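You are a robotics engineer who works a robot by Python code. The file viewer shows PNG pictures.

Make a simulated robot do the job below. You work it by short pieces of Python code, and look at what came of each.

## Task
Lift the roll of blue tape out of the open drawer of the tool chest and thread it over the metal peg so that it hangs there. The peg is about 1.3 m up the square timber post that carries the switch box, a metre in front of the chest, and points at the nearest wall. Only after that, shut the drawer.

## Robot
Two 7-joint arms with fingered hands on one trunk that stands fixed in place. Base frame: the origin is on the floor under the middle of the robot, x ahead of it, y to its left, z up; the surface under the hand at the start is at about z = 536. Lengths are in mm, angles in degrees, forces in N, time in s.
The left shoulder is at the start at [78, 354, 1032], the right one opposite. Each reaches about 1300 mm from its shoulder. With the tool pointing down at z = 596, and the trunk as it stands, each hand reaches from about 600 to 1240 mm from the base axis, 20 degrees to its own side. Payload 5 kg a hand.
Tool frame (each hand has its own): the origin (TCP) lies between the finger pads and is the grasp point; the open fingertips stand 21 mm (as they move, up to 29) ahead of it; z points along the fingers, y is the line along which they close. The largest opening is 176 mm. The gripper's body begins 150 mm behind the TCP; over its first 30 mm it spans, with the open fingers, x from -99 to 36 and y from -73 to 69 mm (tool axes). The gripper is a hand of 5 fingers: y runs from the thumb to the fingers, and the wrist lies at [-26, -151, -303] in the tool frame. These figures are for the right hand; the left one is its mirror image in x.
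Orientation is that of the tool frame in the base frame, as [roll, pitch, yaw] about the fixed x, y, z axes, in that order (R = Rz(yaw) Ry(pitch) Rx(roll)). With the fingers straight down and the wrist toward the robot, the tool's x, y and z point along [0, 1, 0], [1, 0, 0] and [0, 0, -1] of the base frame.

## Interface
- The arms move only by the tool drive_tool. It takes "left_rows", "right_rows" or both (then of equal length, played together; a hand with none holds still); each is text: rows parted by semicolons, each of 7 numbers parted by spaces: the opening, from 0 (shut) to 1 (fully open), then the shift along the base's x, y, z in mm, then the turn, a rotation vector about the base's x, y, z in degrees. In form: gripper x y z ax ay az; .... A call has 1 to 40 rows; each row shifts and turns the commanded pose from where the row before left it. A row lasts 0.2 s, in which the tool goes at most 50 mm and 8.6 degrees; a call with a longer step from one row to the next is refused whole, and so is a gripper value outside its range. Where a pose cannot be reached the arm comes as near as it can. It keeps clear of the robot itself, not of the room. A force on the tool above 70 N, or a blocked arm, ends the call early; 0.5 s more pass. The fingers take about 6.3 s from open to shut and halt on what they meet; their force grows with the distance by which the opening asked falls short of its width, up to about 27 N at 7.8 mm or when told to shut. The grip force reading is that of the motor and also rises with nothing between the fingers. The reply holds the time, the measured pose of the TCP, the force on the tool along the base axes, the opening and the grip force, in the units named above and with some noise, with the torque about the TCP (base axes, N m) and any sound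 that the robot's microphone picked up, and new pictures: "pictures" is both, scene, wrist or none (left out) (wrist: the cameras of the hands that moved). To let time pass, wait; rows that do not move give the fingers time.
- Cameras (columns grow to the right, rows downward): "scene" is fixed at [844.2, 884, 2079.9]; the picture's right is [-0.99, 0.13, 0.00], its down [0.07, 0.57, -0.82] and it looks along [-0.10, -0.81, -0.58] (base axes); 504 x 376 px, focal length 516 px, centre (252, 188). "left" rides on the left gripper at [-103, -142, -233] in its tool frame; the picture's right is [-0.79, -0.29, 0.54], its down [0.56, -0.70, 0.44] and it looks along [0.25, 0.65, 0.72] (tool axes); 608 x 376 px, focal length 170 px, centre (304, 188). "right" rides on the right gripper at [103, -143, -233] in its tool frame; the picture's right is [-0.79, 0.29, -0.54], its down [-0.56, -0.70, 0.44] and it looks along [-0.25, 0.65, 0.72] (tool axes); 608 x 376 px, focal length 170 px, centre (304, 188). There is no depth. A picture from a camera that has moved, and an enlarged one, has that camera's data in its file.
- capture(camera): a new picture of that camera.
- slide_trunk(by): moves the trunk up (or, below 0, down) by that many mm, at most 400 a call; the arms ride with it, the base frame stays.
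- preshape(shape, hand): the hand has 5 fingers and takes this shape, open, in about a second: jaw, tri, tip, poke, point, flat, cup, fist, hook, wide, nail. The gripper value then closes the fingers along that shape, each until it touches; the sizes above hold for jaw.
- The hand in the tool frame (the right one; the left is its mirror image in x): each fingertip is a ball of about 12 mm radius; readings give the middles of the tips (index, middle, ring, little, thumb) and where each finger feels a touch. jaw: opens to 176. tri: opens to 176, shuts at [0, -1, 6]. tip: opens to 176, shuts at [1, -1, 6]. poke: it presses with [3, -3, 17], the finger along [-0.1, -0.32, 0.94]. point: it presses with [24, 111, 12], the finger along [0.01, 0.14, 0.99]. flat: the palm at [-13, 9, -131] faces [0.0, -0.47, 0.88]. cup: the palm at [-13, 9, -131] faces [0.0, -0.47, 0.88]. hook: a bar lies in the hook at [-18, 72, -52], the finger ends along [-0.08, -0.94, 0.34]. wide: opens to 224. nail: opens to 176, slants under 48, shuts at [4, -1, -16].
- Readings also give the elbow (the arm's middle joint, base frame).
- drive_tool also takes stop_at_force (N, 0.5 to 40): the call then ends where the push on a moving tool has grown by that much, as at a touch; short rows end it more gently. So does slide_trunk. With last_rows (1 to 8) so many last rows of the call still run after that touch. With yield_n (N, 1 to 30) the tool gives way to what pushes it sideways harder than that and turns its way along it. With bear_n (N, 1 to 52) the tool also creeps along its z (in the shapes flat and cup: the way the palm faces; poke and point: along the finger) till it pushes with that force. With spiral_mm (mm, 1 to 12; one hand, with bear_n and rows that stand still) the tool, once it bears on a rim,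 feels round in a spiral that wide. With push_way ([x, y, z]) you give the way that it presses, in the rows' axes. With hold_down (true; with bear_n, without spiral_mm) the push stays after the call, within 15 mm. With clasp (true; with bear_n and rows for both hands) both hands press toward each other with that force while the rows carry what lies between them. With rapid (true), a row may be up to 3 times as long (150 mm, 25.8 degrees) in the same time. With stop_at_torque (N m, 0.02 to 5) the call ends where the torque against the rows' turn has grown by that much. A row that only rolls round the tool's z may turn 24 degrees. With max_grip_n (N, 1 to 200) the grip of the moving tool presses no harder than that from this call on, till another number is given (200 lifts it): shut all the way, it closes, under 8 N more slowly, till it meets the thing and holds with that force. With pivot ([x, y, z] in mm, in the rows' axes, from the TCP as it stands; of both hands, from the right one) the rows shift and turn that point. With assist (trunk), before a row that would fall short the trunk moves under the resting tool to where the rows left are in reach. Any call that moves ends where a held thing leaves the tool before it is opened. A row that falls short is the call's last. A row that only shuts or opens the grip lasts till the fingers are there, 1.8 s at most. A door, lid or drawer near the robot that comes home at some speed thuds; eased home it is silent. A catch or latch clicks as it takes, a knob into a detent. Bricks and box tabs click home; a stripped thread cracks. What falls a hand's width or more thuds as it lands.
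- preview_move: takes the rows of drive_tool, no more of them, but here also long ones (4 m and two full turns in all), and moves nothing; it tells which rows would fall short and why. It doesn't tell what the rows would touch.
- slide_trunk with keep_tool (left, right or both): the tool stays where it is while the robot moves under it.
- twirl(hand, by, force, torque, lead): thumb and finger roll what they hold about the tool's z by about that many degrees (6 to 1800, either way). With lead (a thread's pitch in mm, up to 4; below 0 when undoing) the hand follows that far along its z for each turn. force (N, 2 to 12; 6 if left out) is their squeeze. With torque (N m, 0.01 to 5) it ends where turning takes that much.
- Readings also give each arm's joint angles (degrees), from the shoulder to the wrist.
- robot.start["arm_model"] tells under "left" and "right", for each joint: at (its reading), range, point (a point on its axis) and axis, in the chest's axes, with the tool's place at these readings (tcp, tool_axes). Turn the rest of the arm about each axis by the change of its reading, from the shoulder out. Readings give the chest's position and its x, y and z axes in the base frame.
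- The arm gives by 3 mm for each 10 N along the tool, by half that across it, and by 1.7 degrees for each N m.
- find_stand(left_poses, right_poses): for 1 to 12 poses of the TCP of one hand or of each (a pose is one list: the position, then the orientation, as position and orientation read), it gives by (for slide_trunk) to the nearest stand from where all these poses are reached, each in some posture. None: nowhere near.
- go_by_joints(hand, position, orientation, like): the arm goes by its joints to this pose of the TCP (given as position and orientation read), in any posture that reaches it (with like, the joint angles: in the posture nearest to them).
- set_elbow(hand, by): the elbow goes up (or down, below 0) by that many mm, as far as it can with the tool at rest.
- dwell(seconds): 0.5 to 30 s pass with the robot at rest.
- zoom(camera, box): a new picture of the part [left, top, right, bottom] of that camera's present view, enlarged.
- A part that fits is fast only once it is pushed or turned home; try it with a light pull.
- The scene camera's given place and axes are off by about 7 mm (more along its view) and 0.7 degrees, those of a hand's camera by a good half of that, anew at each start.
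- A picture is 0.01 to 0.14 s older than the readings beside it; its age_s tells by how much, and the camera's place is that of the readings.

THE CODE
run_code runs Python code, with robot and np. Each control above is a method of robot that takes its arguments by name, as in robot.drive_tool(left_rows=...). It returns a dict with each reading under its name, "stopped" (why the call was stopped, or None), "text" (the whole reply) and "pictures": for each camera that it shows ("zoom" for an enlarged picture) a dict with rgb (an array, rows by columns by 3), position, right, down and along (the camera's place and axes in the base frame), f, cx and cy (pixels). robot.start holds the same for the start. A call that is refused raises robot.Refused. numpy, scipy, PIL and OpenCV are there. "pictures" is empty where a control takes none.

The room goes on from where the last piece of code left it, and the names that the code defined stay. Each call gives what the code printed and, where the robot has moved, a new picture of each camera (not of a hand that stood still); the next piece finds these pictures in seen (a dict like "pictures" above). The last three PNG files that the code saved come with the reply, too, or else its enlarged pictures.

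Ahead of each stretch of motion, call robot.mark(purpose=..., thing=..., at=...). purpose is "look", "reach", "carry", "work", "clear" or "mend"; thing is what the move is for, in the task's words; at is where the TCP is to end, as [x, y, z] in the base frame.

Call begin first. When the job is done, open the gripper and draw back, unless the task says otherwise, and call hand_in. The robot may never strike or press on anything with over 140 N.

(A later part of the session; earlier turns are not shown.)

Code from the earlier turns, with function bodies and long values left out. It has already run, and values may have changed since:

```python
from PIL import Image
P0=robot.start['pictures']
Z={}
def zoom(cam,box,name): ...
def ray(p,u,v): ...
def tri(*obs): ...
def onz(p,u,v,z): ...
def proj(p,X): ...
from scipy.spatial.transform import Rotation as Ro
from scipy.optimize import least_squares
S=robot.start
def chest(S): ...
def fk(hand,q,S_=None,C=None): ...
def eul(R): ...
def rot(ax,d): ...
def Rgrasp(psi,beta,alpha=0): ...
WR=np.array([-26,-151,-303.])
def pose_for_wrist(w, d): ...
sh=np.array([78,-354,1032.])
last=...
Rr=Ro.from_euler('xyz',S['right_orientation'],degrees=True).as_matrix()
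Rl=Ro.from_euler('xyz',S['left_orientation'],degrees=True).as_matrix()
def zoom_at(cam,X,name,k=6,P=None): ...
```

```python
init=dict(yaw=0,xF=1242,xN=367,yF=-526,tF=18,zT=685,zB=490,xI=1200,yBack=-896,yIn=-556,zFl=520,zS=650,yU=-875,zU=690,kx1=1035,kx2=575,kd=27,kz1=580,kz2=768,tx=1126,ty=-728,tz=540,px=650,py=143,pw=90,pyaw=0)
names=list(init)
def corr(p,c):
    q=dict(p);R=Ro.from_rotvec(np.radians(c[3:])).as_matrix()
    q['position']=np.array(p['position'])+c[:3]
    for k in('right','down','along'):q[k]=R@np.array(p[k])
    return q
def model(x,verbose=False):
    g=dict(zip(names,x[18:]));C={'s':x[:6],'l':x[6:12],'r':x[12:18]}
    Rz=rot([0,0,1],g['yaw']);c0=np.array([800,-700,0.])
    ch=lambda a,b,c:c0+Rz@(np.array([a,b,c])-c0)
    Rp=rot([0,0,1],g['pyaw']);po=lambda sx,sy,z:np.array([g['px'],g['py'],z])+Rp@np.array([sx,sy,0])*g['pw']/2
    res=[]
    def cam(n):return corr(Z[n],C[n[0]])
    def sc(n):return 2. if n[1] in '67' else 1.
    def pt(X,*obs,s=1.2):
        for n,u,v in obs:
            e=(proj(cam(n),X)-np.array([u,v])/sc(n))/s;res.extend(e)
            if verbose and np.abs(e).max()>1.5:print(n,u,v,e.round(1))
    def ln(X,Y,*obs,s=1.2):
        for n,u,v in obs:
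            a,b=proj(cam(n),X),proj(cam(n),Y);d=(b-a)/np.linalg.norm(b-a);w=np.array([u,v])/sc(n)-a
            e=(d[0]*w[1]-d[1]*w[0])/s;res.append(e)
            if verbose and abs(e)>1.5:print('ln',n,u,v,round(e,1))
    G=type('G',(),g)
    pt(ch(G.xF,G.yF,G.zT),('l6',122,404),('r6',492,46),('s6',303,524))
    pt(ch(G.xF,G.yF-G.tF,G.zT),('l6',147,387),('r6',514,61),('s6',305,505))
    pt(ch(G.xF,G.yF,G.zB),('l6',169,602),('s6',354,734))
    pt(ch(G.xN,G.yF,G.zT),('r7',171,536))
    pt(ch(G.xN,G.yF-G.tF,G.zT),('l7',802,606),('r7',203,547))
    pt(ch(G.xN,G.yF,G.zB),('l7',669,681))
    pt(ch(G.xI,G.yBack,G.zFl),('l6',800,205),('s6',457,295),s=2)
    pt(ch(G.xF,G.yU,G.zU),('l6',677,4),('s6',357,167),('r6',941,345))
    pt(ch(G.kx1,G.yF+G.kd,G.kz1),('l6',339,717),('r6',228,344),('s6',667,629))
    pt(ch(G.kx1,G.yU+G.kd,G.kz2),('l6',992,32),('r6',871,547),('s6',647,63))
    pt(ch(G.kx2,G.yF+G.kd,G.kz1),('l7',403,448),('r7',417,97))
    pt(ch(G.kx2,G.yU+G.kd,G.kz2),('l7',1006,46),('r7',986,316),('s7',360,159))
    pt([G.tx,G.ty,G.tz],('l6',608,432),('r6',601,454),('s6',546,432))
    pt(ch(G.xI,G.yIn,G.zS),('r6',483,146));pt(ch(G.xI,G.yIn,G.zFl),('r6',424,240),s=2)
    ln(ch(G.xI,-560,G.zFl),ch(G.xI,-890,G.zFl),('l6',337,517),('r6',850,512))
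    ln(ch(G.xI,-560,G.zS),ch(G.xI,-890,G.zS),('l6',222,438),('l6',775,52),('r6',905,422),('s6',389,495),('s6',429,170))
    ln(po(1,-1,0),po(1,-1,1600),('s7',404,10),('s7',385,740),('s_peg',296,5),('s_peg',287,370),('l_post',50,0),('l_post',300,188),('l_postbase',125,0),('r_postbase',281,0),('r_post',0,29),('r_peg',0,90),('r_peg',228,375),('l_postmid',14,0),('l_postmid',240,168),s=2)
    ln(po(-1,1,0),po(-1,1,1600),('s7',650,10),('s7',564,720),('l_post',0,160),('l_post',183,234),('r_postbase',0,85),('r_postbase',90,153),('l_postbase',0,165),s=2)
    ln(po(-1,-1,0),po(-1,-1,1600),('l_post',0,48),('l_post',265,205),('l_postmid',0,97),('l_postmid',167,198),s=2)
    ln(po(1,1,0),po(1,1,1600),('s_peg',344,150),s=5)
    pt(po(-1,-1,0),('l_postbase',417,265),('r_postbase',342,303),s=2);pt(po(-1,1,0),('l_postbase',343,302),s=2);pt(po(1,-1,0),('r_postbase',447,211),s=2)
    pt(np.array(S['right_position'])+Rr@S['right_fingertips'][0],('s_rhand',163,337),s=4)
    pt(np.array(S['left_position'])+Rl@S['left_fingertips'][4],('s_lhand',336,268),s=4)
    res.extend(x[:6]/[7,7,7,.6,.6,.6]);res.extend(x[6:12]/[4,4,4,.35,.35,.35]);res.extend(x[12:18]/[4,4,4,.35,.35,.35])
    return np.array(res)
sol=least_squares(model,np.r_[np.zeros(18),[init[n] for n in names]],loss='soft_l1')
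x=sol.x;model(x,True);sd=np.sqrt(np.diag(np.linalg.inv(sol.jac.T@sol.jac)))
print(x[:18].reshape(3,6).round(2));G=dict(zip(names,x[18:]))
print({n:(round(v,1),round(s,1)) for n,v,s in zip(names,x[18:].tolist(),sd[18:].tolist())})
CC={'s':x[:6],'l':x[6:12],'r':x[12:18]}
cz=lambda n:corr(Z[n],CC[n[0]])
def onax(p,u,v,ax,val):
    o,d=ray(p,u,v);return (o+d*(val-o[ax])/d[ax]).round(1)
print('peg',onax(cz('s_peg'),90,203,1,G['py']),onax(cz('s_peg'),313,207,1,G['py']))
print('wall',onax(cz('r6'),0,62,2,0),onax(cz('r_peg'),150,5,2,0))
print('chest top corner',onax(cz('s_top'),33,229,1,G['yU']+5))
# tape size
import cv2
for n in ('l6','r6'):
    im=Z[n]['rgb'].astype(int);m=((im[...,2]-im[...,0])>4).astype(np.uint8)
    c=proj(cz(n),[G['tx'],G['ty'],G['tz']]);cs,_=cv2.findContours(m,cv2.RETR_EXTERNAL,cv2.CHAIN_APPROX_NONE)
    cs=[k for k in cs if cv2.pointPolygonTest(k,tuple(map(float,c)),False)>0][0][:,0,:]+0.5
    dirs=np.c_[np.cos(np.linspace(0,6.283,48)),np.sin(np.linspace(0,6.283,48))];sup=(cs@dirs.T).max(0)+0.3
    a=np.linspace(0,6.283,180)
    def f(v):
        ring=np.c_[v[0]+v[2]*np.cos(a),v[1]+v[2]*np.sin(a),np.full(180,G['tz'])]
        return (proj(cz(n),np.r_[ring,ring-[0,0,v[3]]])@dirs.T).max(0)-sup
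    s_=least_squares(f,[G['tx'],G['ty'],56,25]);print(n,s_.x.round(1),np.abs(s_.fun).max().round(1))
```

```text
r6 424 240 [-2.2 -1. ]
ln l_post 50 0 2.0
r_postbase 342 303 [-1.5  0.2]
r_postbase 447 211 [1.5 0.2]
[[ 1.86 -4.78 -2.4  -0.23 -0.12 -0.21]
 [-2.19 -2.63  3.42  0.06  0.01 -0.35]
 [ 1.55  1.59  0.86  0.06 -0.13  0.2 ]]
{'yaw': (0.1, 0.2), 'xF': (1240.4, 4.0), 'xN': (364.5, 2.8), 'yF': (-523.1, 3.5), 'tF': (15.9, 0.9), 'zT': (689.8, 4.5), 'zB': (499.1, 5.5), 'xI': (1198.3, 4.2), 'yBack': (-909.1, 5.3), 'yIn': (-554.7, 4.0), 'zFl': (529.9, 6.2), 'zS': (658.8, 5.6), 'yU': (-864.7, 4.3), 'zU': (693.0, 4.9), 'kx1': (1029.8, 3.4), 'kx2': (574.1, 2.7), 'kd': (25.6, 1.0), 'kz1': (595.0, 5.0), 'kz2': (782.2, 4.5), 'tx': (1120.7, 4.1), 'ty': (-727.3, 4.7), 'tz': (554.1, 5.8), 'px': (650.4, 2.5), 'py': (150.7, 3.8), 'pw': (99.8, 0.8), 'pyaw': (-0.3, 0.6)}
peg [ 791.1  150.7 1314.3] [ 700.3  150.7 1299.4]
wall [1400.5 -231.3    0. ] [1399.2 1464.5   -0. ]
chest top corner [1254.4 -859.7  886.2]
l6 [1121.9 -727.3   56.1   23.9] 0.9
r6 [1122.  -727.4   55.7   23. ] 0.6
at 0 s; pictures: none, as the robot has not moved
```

```python
def Rof(S_,h='right'): return Ro.from_euler('xyz',S_[h+'_orientation'],degrees=True).as_matrix()
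def longrows(poses,S_,h='right',g=1):
    p=np.array(S_[h+'_position']);R=Rof(S_,h);rows=[]
    for p2,R2 in poses:
        rows.append(' '.join('%.3f'%v for v in [g,*(np.array(p2)-p),*np.degrees(Ro.from_matrix(R2@R.T).as_rotvec())]));p=np.array(p2);R=R2
    return '; '.join(rows)
for psi,beta,alpha in [(-60,15,3),(-60,20,4.5),(-60,25,6),(-50,25,6)]:
    R=Rgrasp(psi,beta,alpha);print(psi,beta,alpha,R[:,1].round(2),np.linalg.norm(np.array([1125,-727,570])+R@WR-sh).round())
    print(robot.preview_move(right_rows=longrows([([1100,-715,800],R),([1125,-727,570],R)],S))['text'])
print('LEFT')
for rows in ['1 -50 0 0 0 0 0','1 -80 0 30 0 -5 0','1 -120 0 60 0 -10 0','1 -60 0 0 0 0 0']:
    print(robot.preview_move(left_rows=rows)['text'])
```

```text
-60 15 3 [ 0.49 -0.87  0.05] 938.0
every row is in reach
right fingertips at the last pose, as now bent (base frame): [[1182.0, -809.0, 572.0], [1157.0, -824.0, 564.0], [1132.0, -839.0, 563.0], [1100.0, -852.0, 587.0], [1075.0, -639.0, 562.0]]
-60 20 4.5 [ 0.48 -0.88  0.07] 920.0
every row is in reach
right fingertips at the last pose, as now bent (base frame): [[1181.0, -810.0, 576.0], [1157.0, -824.0, 565.0], [1132.0, -839.0, 561.0], [1097.0, -852.0, 582.0], [1077.0, -639.0, 559.0]]
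-60 25 6 [ 0.46 -0.88  0.09] 905.0
every row is in reach
right fingertips at the last pose, as now bent (base frame): [[1180.0, -811.0, 579.0], [1157.0, -824.0, 565.0], [1131.0, -839.0, 560.0], [1095.0, -852.0, 577.0], [1078.0, -638.0, 557.0]]
-50 25 6 [ 0.61 -0.79  0.09] 908.0
every row is in reach
right fingertips at the last pose, as now bent (base frame): [[1193.0, -799.0, 579.0], [1173.0, -817.0, 565.0], [1150.0, -836.0, 560.0], [1117.0, -855.0, 577.0], [1064.0, -647.0, 557.0]]
LEFT
left hand would fall short: row 1 (row 1: joint 1, 6 at its end (1 is at the shoulder); short by 39.0 mm and 1.0 degrees; the last pose is in reach with the trunk moved by 150.0 mm; with assist the robot looks for a place from which the rows are in reach)
left fingertips at the last pose, as now bent (base frame): [[507.0, 14.0, 1470.0], [508.0, 44.0, 1469.0], [509.0, 73.0, 1476.0], [505.0, 101.0, 1508.0], [306.0, 26.0, 1471.0]]
left hand would fall short: row 1 (row 1: joint 1, 6 at its end (1 is at the shoulder); short by 77.0 mm and 4.0 degrees; the last pose is in reach with the trunk moved by 200.0 mm; with assist the robot looks for a place from which the rows are in reach)
left fingertips at the last pose, as now bent (base frame): [[478.0, 14.0, 1508.0], [478.0, 44.0, 1507.0], [478.0, 73.0, 1514.0], [472.0, 101.0, 1546.0], [277.0, 26.0, 1493.0]]
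left hand would fall short: row 1 (row 1: joint 1, 6 at its end (1 is at the shoulder); short by 130.0 mm and 10.0 degrees; no clear posture reaches the last pose from here; it does with the tool turned by [-21.0, -21.0, -4.0] degrees about the base axes; with assist the robot looks for a place from which the rows are in reach)
left fingertips at the last pose, as now bent (base frame): [[437.0, 14.0, 1547.0], [437.0, 44.0, 1546.0], [437.0, 73.0, 1553.0], [428.0, 101.0, 1584.0], [239.0, 26.0, 1514.0]]
left hand would fall short: row 1 (row 1: joint 1, 6 at its end (1 is at the shoulder); short by 51.0 mm and 0.0 degrees; the last pose is in reach with the trunk moved by 150.0 mm; with assist the robot looks for a place from which the rows are in reach)
left fingertips at the last pose, as now bent (base frame): [[497.0, 14.0, 1470.0], [498.0, 44.0, 1469.0], [499.0, 73.0, 1476.0], [495.0, 101.0, 1508.0], [296.0, 26.0, 1471.0]]
at 0 s; pictures: scene
```

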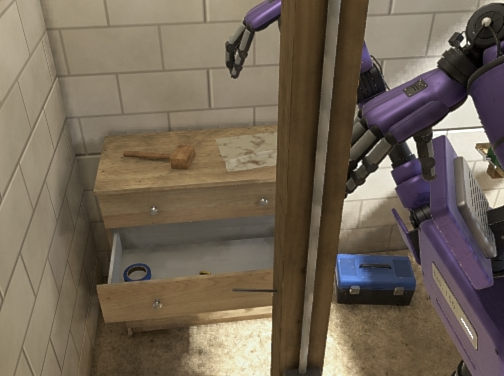

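```python
Rg=Rgrasp(-60,16,3)
tapeC=np.array([1122,-727,548.])
cT=np.array([-7,0,12.])           # tape centre in the tool frame
aT=Rg.T@np.array([0,0,-1.])       # tape axis (away from the palm) in the tool frame
pg=tapeC-Rg@cT;print(pg,aT)
def Rpeg(gam,el=0,roll=0,aT=aT):
    # tape axis toward -x, swung by gam toward +y and el upward; tool x about up
    a=np.array([-np.cos(np.radians(gam))*np.cos(np.radians(el)),np.sin(np.radians(gam))*np.cos(np.radians(el)),np.sin(np.radians(el))])
    u=np.array([0,0,1.])-a*a[2];u/=np.linalg.norm(u);u=rot(a,roll)@u
    ut=np.array([1.,0,0])-aT*aT[0];ut/=np.linalg.norm(ut)
    return np.c_[u,np.cross(a,u),a]@np.c_[ut,np.cross(aT,ut),aT].T
pegR=np.array([700,151,1299.4]);pegT=np.array([791,151,1314.3]);pegD=(pegT-pegR)/np.linalg.norm(pegT-pegR)
for c in ([835,140,1315],[790,151,1308],[745,151,1273]):
  for gam in (10,15,20,25,30,35,40):
    print(c,gam,[(el,int(np.linalg.norm(np.array(c)+Rpeg(gam,el)@(WR-cT)-sh)),int(np.degrees(np.arccos(-Rpeg(gam,el)@aT@pegD)))) for el in (-5,0,5,10)])
Re=Rpeg(35,5);print(Re.round(2),np.degrees(Ro.from_matrix(Re@Rg.T).as_rotvec()))
from scipy.spatial.transform import Slerp
sl=lambda A,B,t:Slerp([0,1],Ro.from_matrix([A,B]))(t).as_matrix()
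W=lambda c,R:(np.array(c)-R@cT,R)
poses=[([1100,-680,750],Rg),(pg,Rg),([1100,-680,780],Rg),([1080,-480,1000],sl(Rg,Re,.3)),([1000,-150,1220],sl(Rg,Re,.65)),W([835,140,1315],Re),W([790,151,1308],Rpeg(28,4)),W([745,151,1285],Rpeg(18,2)),W([745,151,1273],Rpeg(18,2))]
for p,R in poses:print(np.round(p),int(np.linalg.norm(p+R@WR-sh)),(R@[0,.6,.8]).round(2))
print(robot.preview_move(right_rows=longrows(poses,S))['text'])
```

```text
[1124.65274188 -724.74325048  561.44879333] [-0.27563736 -0.05030855  0.95994432]
[835, 140, 1315] 10 [(-5, 1077, 10), (0, 1066, 13), (5, 1053, 17), (10, 1039, 21)]
[835, 140, 1315] 15 [(-5, 1053, 15), (0, 1041, 17), (5, 1029, 20), (10, 1015, 24)]
[835, 140, 1315] 20 [(-5, 1027, 20), (0, 1016, 21), (5, 1004, 24), (10, 990, 27)]
[835, 140, 1315] 25 [(-5, 1001, 25), (0, 990, 26), (5, 978, 28), (10, 965, 31)]
[835, 140, 1315] 30 [(-5, 974, 30), (0, 963, 31), (5, 951, 33), (10, 939, 35)]
[835, 140, 1315] 35 [(-5, 946, 34), (0, 935, 36), (5, 924, 37), (10, 912, 39)]
[835, 140, 1315] 40 [(-5, 917, 39), (0, 907, 40), (5, 896, 42), (10, 885, 44)]
[790, 151, 1308] 10 [(-5, 1036, 10), (0, 1025, 13), (5, 1012, 17), (10, 998, 21)]
[790, 151, 1308] 15 [(-5, 1012, 15), (0, 1000, 17), (5, 988, 20), (10, 974, 24)]
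[790, 151, 1308] 20 [(-5, 986, 20), (0, 975, 21), (5, 962, 24), (10, 949, 27)]
[790, 151, 1308] 25 [(-5, 959, 25), (0, 948, 26), (5, 936, 28), (10, 924, 31)]
[790, 151, 1308] 30 [(-5, 932, 30), (0, 921, 31), (5, 910, 33), (10, 897, 35)]
[790, 151, 1308] 35 [(-5, 904, 34), (0, 893, 36), (5, 882, 37), (10, 871, 39)]
[790, 151, 1308] 40 [(-5, 875, 39), (0, 865, 40), (5, 854, 42), (10, 844, 44)]
[745, 151, 1273] 10 [(-5, 988, 10), (0, 977, 13), (5, 965, 17), (10, 952, 21)]
[745, 151, 1273] 15 [(-5, 963, 15), (0, 952, 17), (5, 940, 20), (10, 927, 24)]
[745, 151, 1273] 20 [(-5, 937, 20), (0, 926, 21), (5, 915, 24), (10, 902, 27)]
[745, 151, 1273] 25 [(-5, 910, 25), (0, 899, 26), (5, 888, 28), (10, 876, 31)]
[745, 151, 1273] 30 [(-5, 882, 30), (0, 872, 31), (5, 861, 33), (10, 850, 35)]
[745, 151, 1273] 35 [(-5, 854, 34), (0, 844, 36), (5, 834, 37), (10, 823, 39)]
[745, 151, 1273] 40 [(-5, 825, 39), (0, 816, 40), (5, 806, 42), (10, 796, 44)]
[[ 0.29  0.61 -0.73]
 [-0.21  0.79  0.58]
 [ 0.93 -0.02  0.36]] [108.63887122  -4.74327555  84.03891699]
[1100 -680  750] 878 [ 0.5  -0.45 -0.74]
[1125. -725.  561.] 935 [ 0.5  -0.45 -0.74]
[1100 -680  780] 878 [ 0.5  -0.45 -0.74]
[1080 -480 1000] 903 [ 0.57  0.25 -0.78]
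[1000 -150 1220] 925 [ 0.28  0.89 -0.37]
[ 846.  132. 1317.] 924 [-0.22  0.94  0.28]
[ 802.  144. 1310.] 923 [-0.34  0.9   0.26]
[ 758.  146. 1288.] 934 [-0.5   0.84  0.24]
[ 758.  146. 1276.] 932 [-0.5   0.84  0.24]
every row is in reach
right fingertips at the last pose, as now bent (base frame): [[789.0, 240.0, 1287.0], [779.0, 243.0, 1258.0], [777.0, 244.0, 1229.0], [797.0, 233.0, 1193.0], [716.0, 52.0, 1280.0]]
at 0 s; pictures: scene
```

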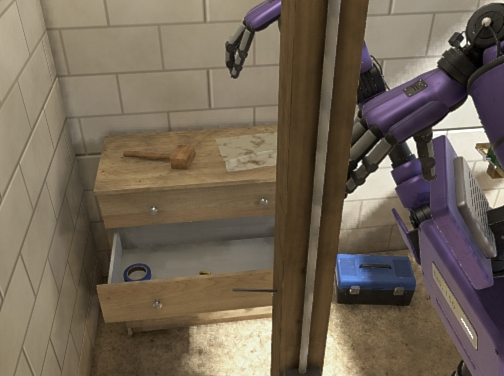

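```python
from scipy.interpolate import CubicSpline, PchipInterpolator
from scipy.spatial.transform import RotationSpline
cmd={'p':np.array(S['right_position'],float),'R':Rof(S),'g':1.0}
def plan(way,g=None,vmax=42,wmax=7,start=None,ramp=3):
    st=start or cmd
    P=np.array([st['p']]+[np.array(w[0],float) for w in way]);Rs=Ro.from_matrix([st['R']]+[w[1] for w in way])
    d=np.maximum(np.linalg.norm(np.diff(P,axis=0),axis=1)/vmax,np.degrees((Rs[1:]*Rs[:-1].inv()).magnitude())/wmax)
    t=np.r_[0,np.cumsum(np.maximum(d,1e-3))];fp=PchipInterpolator(t,P);fr=RotationSpline(t,Rs) if len(t)>2 else Slerp(t,Rs)
    tt=np.linspace(0,t[-1],600);pp=fp(tt);rr=fr(tt)
    s=np.r_[0,np.cumsum(np.maximum(np.linalg.norm(np.diff(pp,axis=0),axis=1)/vmax,np.degrees((rr[1:]*rr[:-1].inv()).magnitude())/wmax))]
    n=1
    while True:
        k=np.arange(n);v=np.minimum(1,np.minimum(k+1,n-k)/(ramp+.5))
        if v.sum()>=s[-1]:break
        n+=1
    ti=np.clip(np.interp(np.cumsum(v)/v.sum()*s[-1],s,tt),0,t[-1])
    g=st['g'] if g is None else g
    return [(fp(a),fr(a).as_matrix(),g) for a in ti]
def torows(tr,start=None):
    st=start or cmd;p,R=st['p'],st['R'];rows=[]
    for p2,R2,g in tr:
        rows.append(' '.join('%.3f'%v for v in [g,*(p2-p),*np.degrees(Ro.from_matrix(R2@R.T).as_rotvec())]));p,R=p2,R2
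    return '; '.join(rows)
def go(tr,**kw):
    global last
    last=r=robot.drive_tool(right_rows=torows(tr),**kw)
    if r['stopped'] is None: cmd.update(p=tr[-1][0],R=tr[-1][1],g=tr[-1][2])
    else: cmd.update(p=np.array(r['right_position'],float),R=Rof(r),g=tr[-1][2])
    print(r['text']);print('aim',tr[-1][0].round(1),eul(tr[-1][1]));return r
hover=np.array([1105,-682,725.])
tr=plan([(hover,Rg)],g=0.79);print(len(tr),robot.preview_move(right_rows=torows(tr))['text'])
robot.mark(purpose='reach',thing='roll of blue tape',at=pg.round(1).tolist())
r=go(tr)
```

```text
24 every row is in reach
right fingertips at the last pose, as now bent (base frame): [[1163.0, -765.0, 727.0], [1138.0, -779.0, 718.0], [1112.0, -794.0, 717.0], [1080.0, -808.0, 740.0], [1056.0, -595.0, 716.0]]
time: 6.0
left_position: [459.8, 25.0, 1475.2]
left_orientation: [-179.9, 0.1, 90.0]
left_contact_force: [0.5, -0.3, 0.1]
left_torque: [0.04, -0.05, 0.0]
left_finger_gap: 175.5
left_grip_force: 0.0
left_shape: jaw
left_fingertips: [[-11.3, 100.2, 6.4], [18.7, 100.2, 7.3], [47.7, 101.3, 0.1], [75.1, 98.1, -32.2], [0.2, -100.9, 4.1]]
left_joint angles: [170.9, 10.9, -77.5, 68.7, 113.1, -115.8, 66.5]
left_elbow: [261.2, 411.8, 1495.5]
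right_position: [1104.0, -682.6, 725.2]
right_orientation: [176.8, -16.0, 30.1]
right_contact_force: [0.1, -0.3, 0.1]
right_torque: [0.0, -0.08, -0.02]
right_finger_gap: 138.3
right_grip_force: 0.2
right_shape: jaw
right_fingertips: [[9.8, 81.9, 6.7], [-19.2, 81.5, 7.8], [-48.2, 82.6, -0.3], [-73.5, 80.9, -24.1], [-0.3, -82.7, 5.0]]
right_joint angles: [112.4, 43.1, -110.8, 59.8, 62.3, -60.2, 94.9]
right_elbow: [465.5, -672.3, 1081.6]
right joints allow a turn about the tool's z of: [30.0, -50.0]
trunk travel left (down, up): [-194.0, 607.0]
chest position: [73.9, 0.2, 1034.6]
chest axes: [[0.9693, 0.0004, -0.2457], [-0.0003, 1.0, 0.0001], [0.2457, 0.0, 0.9693]]
aim [1105. -682.  725.] [177.0, -16.0, 30.0]
at 6 s; pictures: scene, right
```

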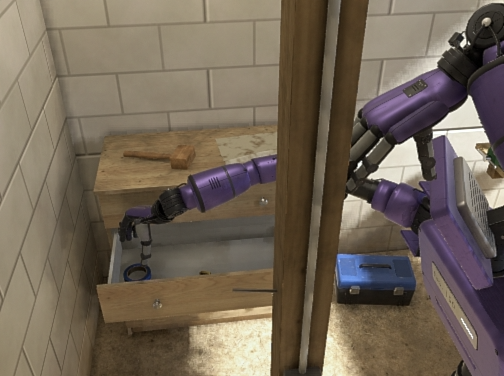

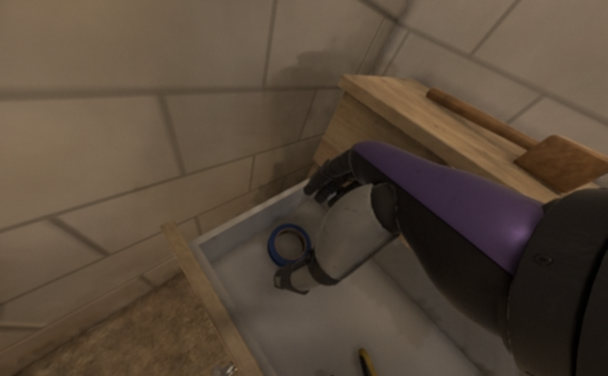

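```python
P1=dict(seen);S1=last
zoom_at('right',[1150,-650,600],'r6b',k=3,P=P1)
zoom_at('right',[1122,-727,555],'r6c',k=6,P=P1)
zoom_at('scene',[1110,-700,700],'s6b',k=4,P=P1)
# right camera correction carried in the tool frame
Rs0=Rof(S);cr_t=np.r_[Rs0.T@CC['r'][:3],Rs0.T@CC['r'][3:]]
def rc(n,S_):
    R=Rof(S_);return corr(Z[n],np.r_[R@cr_t[:3],R@cr_t[3:]])
for n in('r6b','r6c'):
    print(n,(2*proj(rc(n,S1),[[1122,-727.3,554],[G['xF'],G['yF'],G['zT']],[G['xF'],G['yF']-16,G['zT']],[G['xI'],G['yIn'],G['zS']]])).round(0))
tips=lambda S_:np.array(S_['right_position'])+np.array(S_['right_fingertips'])@Rof(S_).T
print((2*proj(cz('s6b'),tips(S1))).round())
```

```text
r6b [[784. 373.]
 [ 16. 263.]
 [ 91. 231.]
 [248. 371.]]
r6c [[ 612.  393.]
 [-918.  175.]
 [-769.  112.]
 [-455.  390.]]
[[411. 302.]
 [464. 294.]
 [518. 270.]
 [571. 225.]
 [584. 490.]]
at 6 s; pictures: r6b.png, r6c.png, s6b.png
```

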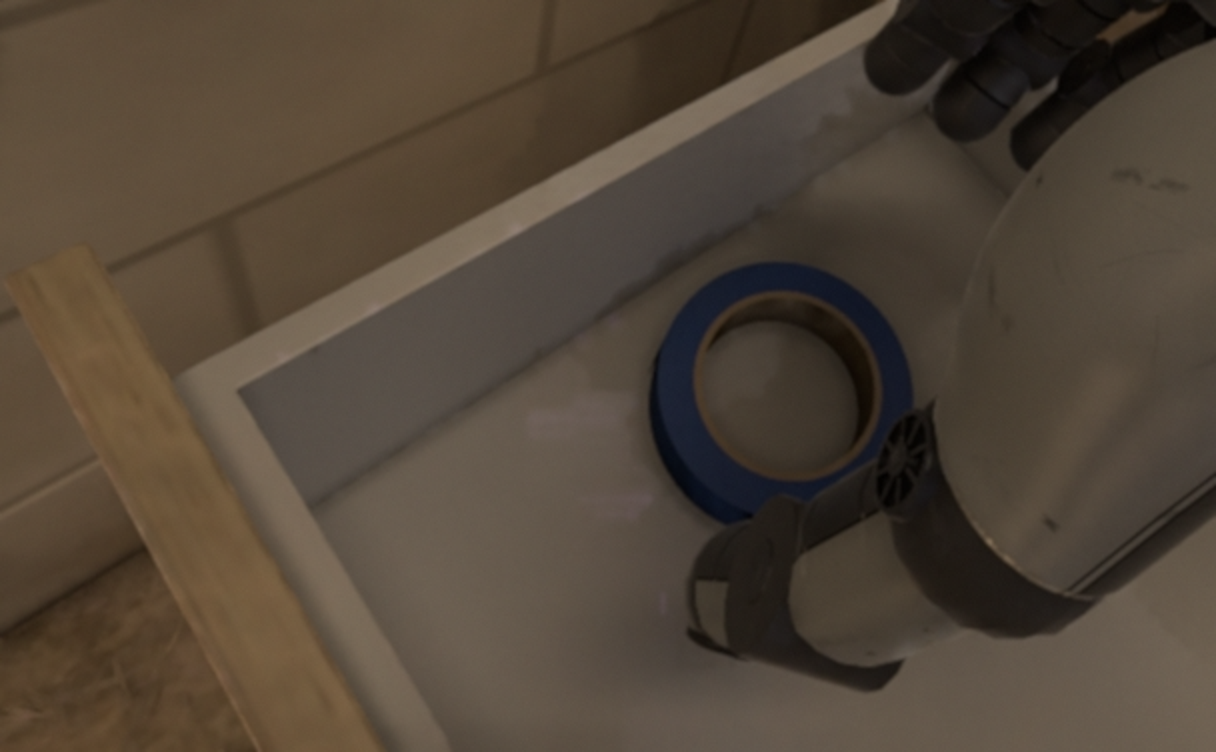

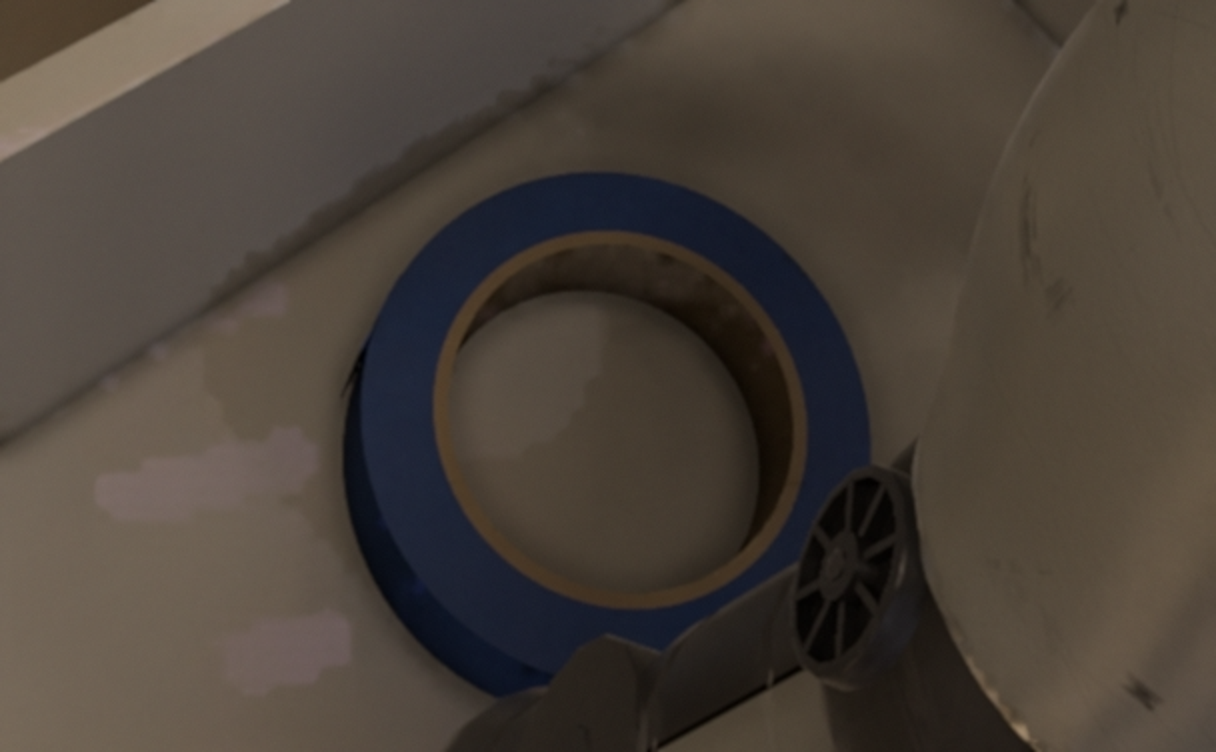

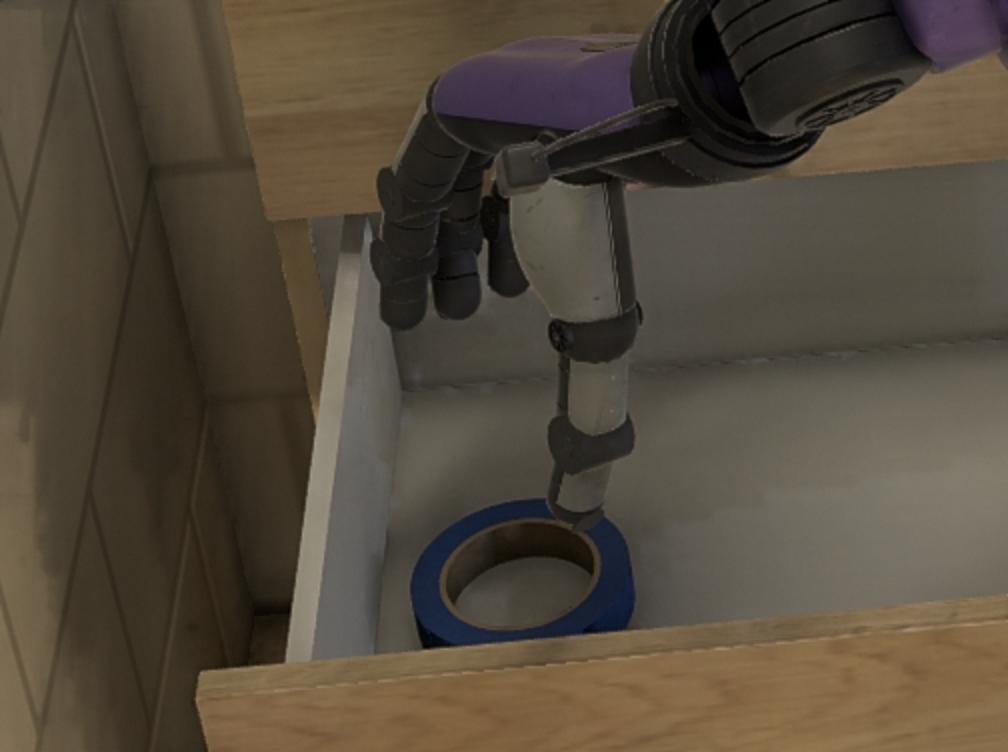

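```python
R1=Rof(S1);T1=tips(S1)
core=np.array([(433,405),(602,231),(807,432),(640,609),(470,295),(757,300),(765,552),(487,545)])/2
outer=np.array([(602,172),(871,440),(362,405),(420,252),(780,242),(430,590)])/2
def model2(y,verbose=False):
    x=y[:-9];n1=y[-9:-3];rcore,rout,_=y[-3:];g=dict(zip(names,x[18:]))
    res=list(model(x))
    cr=np.r_[R1@Rs0.T@x[12:15],R1@Rs0.T@x[15:18]]+n1
    b,c,s=corr(Z['r6b'],cr),corr(Z['r6c'],cr),corr(Z['s6b'],x[:6])
    Rz=rot([0,0,1],g['yaw']);c0=np.array([800,-700,0.]);ch=lambda a,b,c:c0+Rz@(np.array([a,b,c])-c0)
    def pt(cam,X,u,v,sg):
        e=(proj(cam,X)-np.array([u,v])/2)/sg;res.extend(e)
        if verbose:print(u,v,(e*sg).round(1))
    pt(b,ch(g['xF'],g['yF'],g['zT']),4,281,1.5);pt(b,ch(g['xF'],g['yF']-g['tF'],g['zT']),85,243,1.5);pt(b,ch(g['xI'],g['yIn'],g['zS']),238,389,1.5)
    pt(b,ch(g['xI'],g['yBack'],g['zFl']),928,112,3)
    pt(b,T1[0],897,62,3);pt(b,T1[1],966,107,3)
    for i,(u,v) in zip((0,1,2,4),[(403,305),(457,296),(510,274),(577,497)]):pt(s,T1[i],u,v,2)
    for P_,r_ in((core,rcore),(outer,rout)):
        for u,v in P_:
            o,d=ray(c,u,v);X=o+d*(g['tz']-o[2])/d[2];res.append((np.hypot(X[0]-g['tx'],X[1]-g['ty'])-r_)/.6)
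    res.append((g['tz']-g['zFl']-24)/1);res.append(_)
    res.extend(n1/[.7,.7,.7,.1,.1,.1]);return np.array(res)
sol2=least_squares(model2,np.r_[x,np.zeros(6),41,56,0],loss='soft_l1');y=sol2.x;model2(y,True)
x2=y[:-9];sd=np.sqrt(np.diag(np.linalg.inv(sol2.jac.T@sol2.jac)))
print(x2[:18].reshape(3,6).round(2),y[-9:].round(2));G=dict(zip(names,x2[18:]))
print({n:(round(v,1),round(s,1)) for n,v,s in zip(names,x2[18:].tolist(),sd[18:].tolist())})
CC={'s':x2[:6],'l':x2[6:12],'r':x2[12:18]};cr_t=np.r_[Rs0.T@CC['r'][:3],Rs0.T@CC['r'][3:]]
print('peg',onax(cz('s_peg'),90,203,1,G['py']),onax(cz('s_peg'),313,207,1,G['py']))
ft=np.array(S1['right_fingertips'])
for be,al in((16,3),(14,3),(13,3.5)):
    R=Rgrasp(-60,be,al);c_=np.array([-6,0,6.]);p=np.array([G['tx'],G['ty'],G['zFl']+14])-R@c_
    print(be,al,p.round(1),np.linalg.norm(p+R@WR-sh).round(),(p+ft@R.T).round(1).tolist(),(np.linalg.norm((p+ft@R.T)[:,:2]-[G['tx'],G['ty']],axis=1)-68).round(1))
```

```text
4 281 [ 0.4 -1.4]
85 243 [-0.5  0.4]
238 389 [ 0.4 -0.3]
928 112 [-3.1 -1.1]
897 62 [2.5 0.2]
966 107 [0.1 2.3]
403 305 [0.8 0.2]
457 296 [0.4 0.8]
510 274 [ 0.7 -0.3]
577 497 [ 0.  -1.3]
[[-0.04 -7.73 -6.85 -0.33 -0.06 -0.19]
 [-2.37 -3.12  3.12  0.01  0.04 -0.28]
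 [ 1.79  2.09  0.27  0.06 -0.1   0.27]] [-1.200e-01 -3.600e-01  3.000e-02 -1.000e-02  1.000e-02 -4.000e-02
  4.143e+01  5.617e+01  0.000e+00]
{'yaw': (0.2, 0.1), 'xF': (1235.7, 1.2), 'xN': (364.7, 1.3), 'yF': (-521.5, 1.7), 'tF': (16.4, 0.6), 'zT': (694.2, 2.0), 'zB': (505.1, 2.6), 'xI': (1193.7, 1.5), 'yBack': (-906.4, 2.8), 'yIn': (-551.8, 1.7), 'zFl': (535.3, 2.6), 'zS': (663.9, 2.9), 'yU': (-861.5, 1.8), 'zU': (697.9, 2.3), 'kx1': (1026.5, 1.2), 'kx2': (573.2, 1.2), 'kd': (25.1, 1.0), 'kz1': (599.9, 2.6), 'kz2': (786.3, 2.3), 'tx': (1117.4, 1.0), 'ty': (-725.0, 1.8), 'tz': (559.2, 2.6), 'px': (648.7, 2.3), 'py': (149.9, 2.9), 'pw': (99.6, 0.7), 'pyaw': (-0.2, 0.5)}
peg [ 789.   149.9 1314.7] [ 698.6  149.9 1300. ]
16 3 [1120.8 -722.6  556.7] 932.0 [[1170.6, -788.7, 557.1], [1146.5, -802.2, 548.1], [1120.8, -817.9, 547.9], [1092.6, -830.7, 563.7], [1081.6, -650.2, 547.7]] [15.  14.6 25.  40.6 14.9]
14 3 [1121.  -722.5  556.6] 938.0 [[1170.8, -788.6, 556.6], [1146.5, -802.2, 548.5], [1120.8, -817.9, 549.4], [1093.1, -830.5, 566.3], [1081.5, -650.2, 547.5]] [15.1 14.6 25.  40.3 14.9]
13 3.5 [1121.1 -722.4  556.5] 940.0 [[1170.7, -788.6, 557.1], [1146.3, -802.3, 549.5], [1120.6, -817.9, 550.9], [1093.0, -830.1, 568.2], [1081.7, -650.2, 546.7]] [15.1 14.6 25.  39.9 14.9]
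at 6 s; pictures: none, as the robot has not moved
```

```python
Rg=Rgrasp(-60,14.5,2.5)
pg=np.array([1121.5,-722.0,557.8])
print((pg+ft@Rg.T).round(1),np.linalg.norm(pg+Rg@WR-sh))
robot.mark(purpose='reach',thing='roll of blue tape',at=pg.tolist())
tr=plan([([1118,-714,625],Rg),(pg+[0,0,22],Rg)],vmax=30)
r=go(tr)
if r['stopped'] is None and np.linalg.norm(np.array(r['right_position'])-tr[-1][0])<4 and np.linalg.norm(r['right_contact_force'])<3:
    r=go(plan([(pg,Rg)],vmax=5,ramp=1),stop_at_force=4)
print(tips(r).round(1))
```

```text
[[1171.5 -788.   557.2]
 [1147.2 -801.6  548.9]
 [1121.5 -817.3  549.5]
 [1093.8 -830.1  566.1]
 [1081.9 -649.7  549.4]] 938.0824118840874
time: 8.1
left_position: [459.8, 25.1, 1475.4]
left_orientation: [180.0, 0.1, 90.0]
left_contact_force: [0.1, 0.1, 0.7]
left_torque: [-0.04, 0.0, -0.02]
left_finger_gap: 175.5
left_grip_force: 0.0
left_shape: jaw
left_fingertips: [[-11.3, 100.2, 6.4], [18.7, 100.2, 7.3], [47.7, 101.3, 0.1], [75.1, 98.1, -32.2], [0.2, -100.9, 4.1]]
left_joint angles: [170.9, 10.9, -77.5, 68.8, 113.1, -115.8, 66.5]
left_elbow: [257.8, 413.6, 1494.9]
right_position: [1120.5, -723.5, 580.2]
right_orientation: [177.6, -14.6, 29.9]
right_contact_force: [-0.7, -0.4, 1.4]
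right_torque: [-0.04, 0.0, -0.02]
right_finger_gap: 138.3
right_grip_force: 0.1
right_shape: jaw
right_fingertips: [[9.8, 81.9, 6.7], [-19.2, 81.5, 7.8], [-48.2, 82.6, -0.3], [-73.5, 80.9, -24.1], [-0.3, -82.7, 5.0]]
right_joint angles: [99.8, 37.5, -108.6, 43.4, 63.4, -49.6, 90.0]
right_elbow: [495.2, -627.8, 993.0]
right joints allow a turn about the tool's z of: [10.0, -40.0]
trunk travel left (down, up): [-194.0, 607.0]
chest position: [73.8, 0.3, 1035.1]
chest axes: [[0.9695, 0.0003, -0.2451], [-0.0003, 1.0, 0.0], [0.2451, 0.0001, 0.9695]]
aim [1121.5 -722.   579.8] [177.5, -14.5, 30.0]
time: 9.9
left_position: [459.2, 26.9, 1475.1]
left_orientation: [-179.9, 0.1, 90.0]
left_contact_force: [0.0, 0.2, -0.6]
left_torque: [-0.01, -0.04, 0.0]
left_finger_gap: 175.5
left_grip_force: 0.1
left_shape: jaw
left_fingertips: [[-11.3, 100.2, 6.4], [18.7, 100.2, 7.3], [47.7, 101.3, 0.1], [75.1, 98.1, -32.2], [0.2, -100.9, 4.1]]
left_joint angles: [170.8, 11.0, -77.5, 68.9, 113.1, -115.8, 66.6]
left_elbow: [257.8, 413.6, 1494.9]
right_position: [1120.8, -723.2, 561.2]
right_orientation: [177.6, -14.6, 29.9]
right_contact_force: [-1.0, -0.1, 0.3]
right_torque: [0.03, 0.02, 0.0]
right_finger_gap: 138.1
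right_grip_force: 0.0
right_shape: jaw
right_fingertips: [[9.8, 81.9, 6.7], [-19.2, 81.5, 7.8], [-48.2, 82.6, -0.3], [-73.5, 80.9, -24.1], [-0.3, -82.7, 5.0]]
right_joint angles: [99.0, 36.5, -110.5, 41.8, 64.7, -47.8, 90.5]
right_elbow: [495.9, -623.0, 986.8]
right joints allow a turn about the tool's z of: [10.0, -40.0]
trunk travel left (down, up): [-194.0, 607.0]
chest position: [73.8, 0.2, 1035.2]
chest axes: [[0.9695, 0.0003, -0.2451], [-0.0002, 1.0, 0.0001], [0.2451, 0.0, 0.9695]]
stopped in row 6 (right hand): the force on the tool changed by as much as was asked; the commanded pose now lies on the row's line, as far along as the tool got
aim [1121.5 -722.   557.8] [177.5, -14.5, 30.0]
[[1170.7 -789.2  560.5]
 [1146.4 -802.8  552.1]
 [1120.7 -818.5  552.7]
 [1092.9 -831.3  569.3]
 [1081.3 -650.8  552.9]]
at 10 s; pictures: scene, right
```

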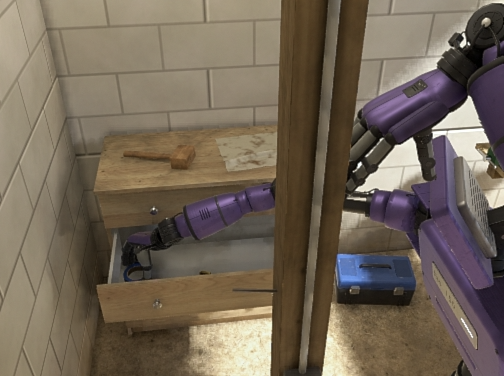

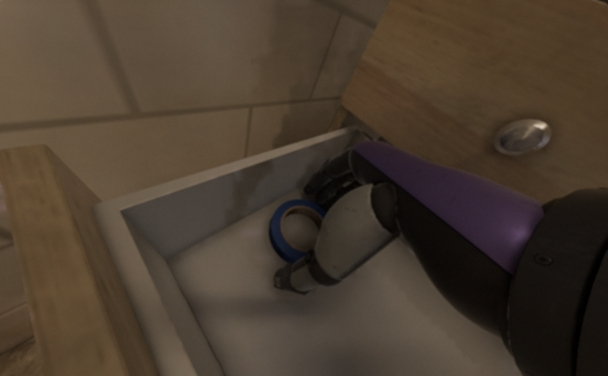

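```python
P2=dict(seen);S2=last
zoom_at('right',[1117,-725,555],'r6d',k=3,P=P2)
zoom_at('scene',[1117,-725,580],'s6d',k=6,P=P2)
from PIL import ImageDraw
def ring(c,a,r_):
    a=np.array(a,float)/np.linalg.norm(a);u=np.cross(a,[.3,.5,.8]);u/=np.linalg.norm(u);t=np.linspace(0,2*np.pi,48)
    return np.array(c)+r_*(np.outer(np.cos(t),u)+np.outer(np.sin(t),np.cross(a,u)))
def overlay(n,cam,pts):
    im=Image.fromarray(np.clip((Z[n]['rgb']/255.)**0.7*255,0,255).astype(np.uint8));im=im.resize((im.width*2,im.height*2),Image.BICUBIC);d=ImageDraw.Draw(im)
    for u,v in 2*proj(cam,pts):d.ellipse([u-1.5,v-1.5,u+1.5,v+1.5],fill=(255,40,40))
    im.save(n+'.png')
tc=[G['tx'],G['ty'],G['tz']]
pp=np.r_[ring(tc,[0,0,1],56.2),ring(tc,[0,0,1],41.4),tips(S2)]
overlay('r6d',rc('r6d',S2),pp);overlay('s6d',cz('s6d'),pp)
```

```text
at 10 s; pictures: r6d.png, s6d.png
```

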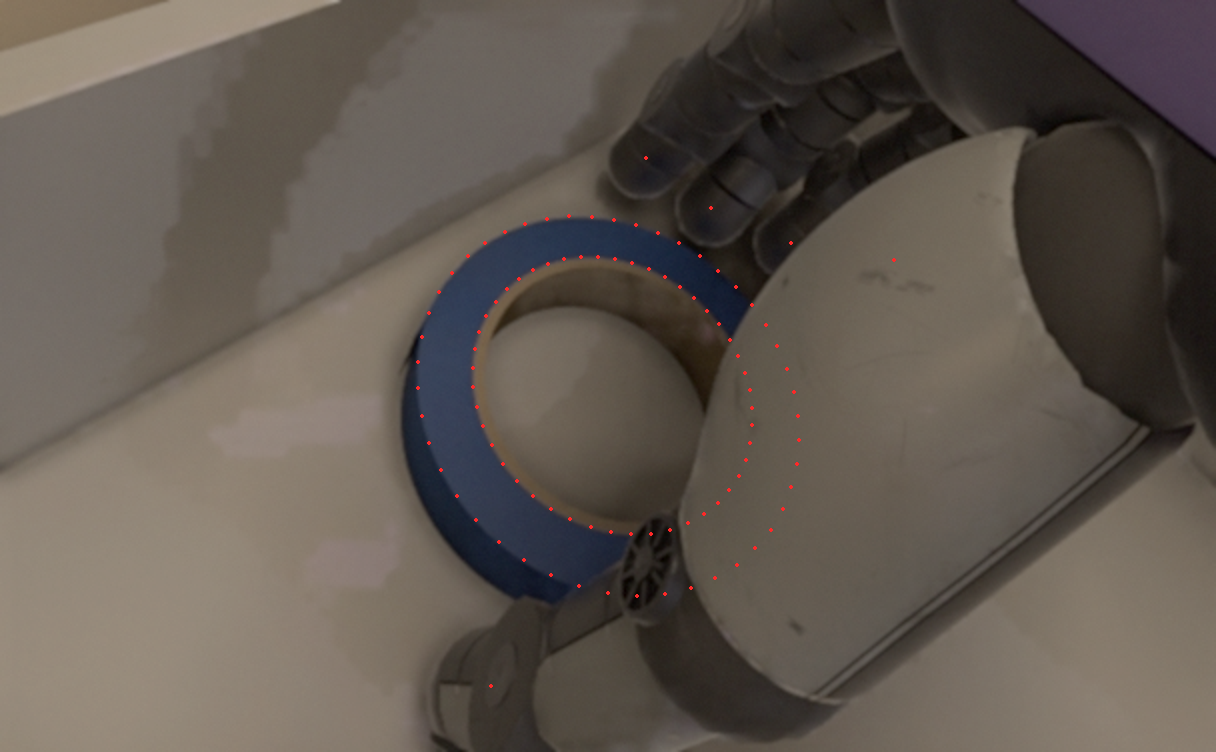

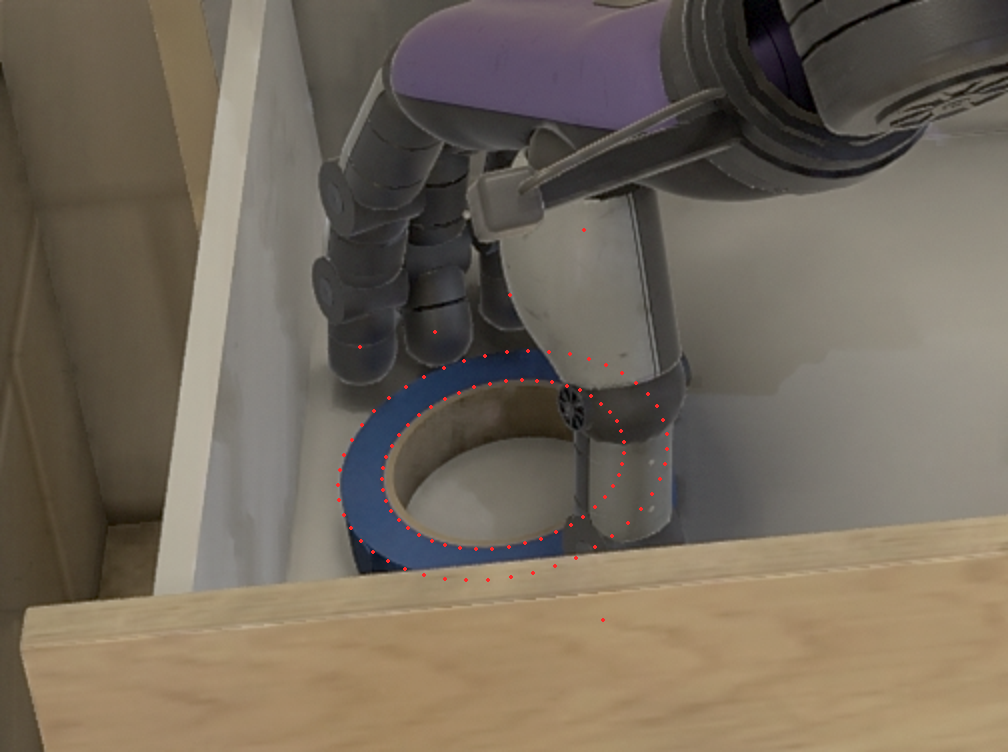

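```python
def short(r):
    print('\n'.join(l for l in r['text'].split('\n') if not (l.startswith(('left_','chest','trunk travel')) and not l.startswith(('left_position','left_contact')))))
def go(tr,**kw):
    global last
    last=r=robot.drive_tool(right_rows=torows(tr),**kw)
    if r['stopped'] is None: cmd.update(p=tr[-1][0],R=tr[-1][1],g=tr[-1][2])
    else: cmd.update(p=np.array(r['right_position'],float),R=Rof(r),g=tr[-1][2])
    short(r);print('aim',tr[-1][0].round(1),eul(tr[-1][1]));return r
robot.mark(purpose='reach',thing='roll of blue tape',at=cmd['p'].round(1).tolist())
r=go([(cmd['p'],cmd['R'],0)],max_grip_n=18)
S3=r;P3={'right':robot.capture(camera='right')['pictures']['right'],'scene':P0['scene']}
zoom_at('right',[1117,-725,555],'r6d',k=3,P=P3)
zoom_at('scene',[1117,-725,580],'s6d',k=6,P=P3)
pp=np.r_[ring(tc,[0,0,1],56.2),ring(tc,[0,0,1],41.4),tips(S3)]
overlay('r6d',rc('r6d',S3),pp);overlay('s6d',cz('s6d'),pp);print(tips(S3).round(1))
```

```text
time: 12.0
left_position: [459.1, 27.0, 1475.1]
left_contact_force: [-0.4, -0.1, 0.6]
right_position: [1121.0, -722.9, 561.2]
right_orientation: [177.5, -14.3, 30.0]
right_contact_force: [0.8, -0.6, 2.1]
right_mean force: [0.13, 0.03, 1.69]
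right_torque: [0.07, 0.11, 0.07]
right_finger_gap: 101.1
right_grip_force: 18.0
right_shape: jaw
right_fingertips: [[11.7, 63.9, 7.2], [-19.0, 63.9, 7.4], [-47.7, 59.9, -0.6], [-74.2, 60.6, -21.4], [0.0, -63.8, 5.1]]
right_touch: [[6.9, 55.0, 6.2], [-17.5, 54.1, 6.9], [-54.9, 60.0, 13.8], -, [-0.2, -53.5, 7.1]]
right_joint angles: [99.0, 36.4, -110.5, 41.6, 64.7, -47.9, 90.2]
right_elbow: [498.3, -620.6, 986.2]
right joints allow a turn about the tool's z of: [10.0, -40.0]
aim [1120.8 -723.2  561.2] [177.6, -14.6, 29.9]
[[1163.8 -772.2  559.8]
 [1138.1 -787.1  552. ]
 [1110.2 -798.2  552.5]
 [1083.4 -813.4  566.2]
 [1090.9 -666.9  553.6]]
at 12 s; pictures: scene, right, r6d.png, s6d.png
```

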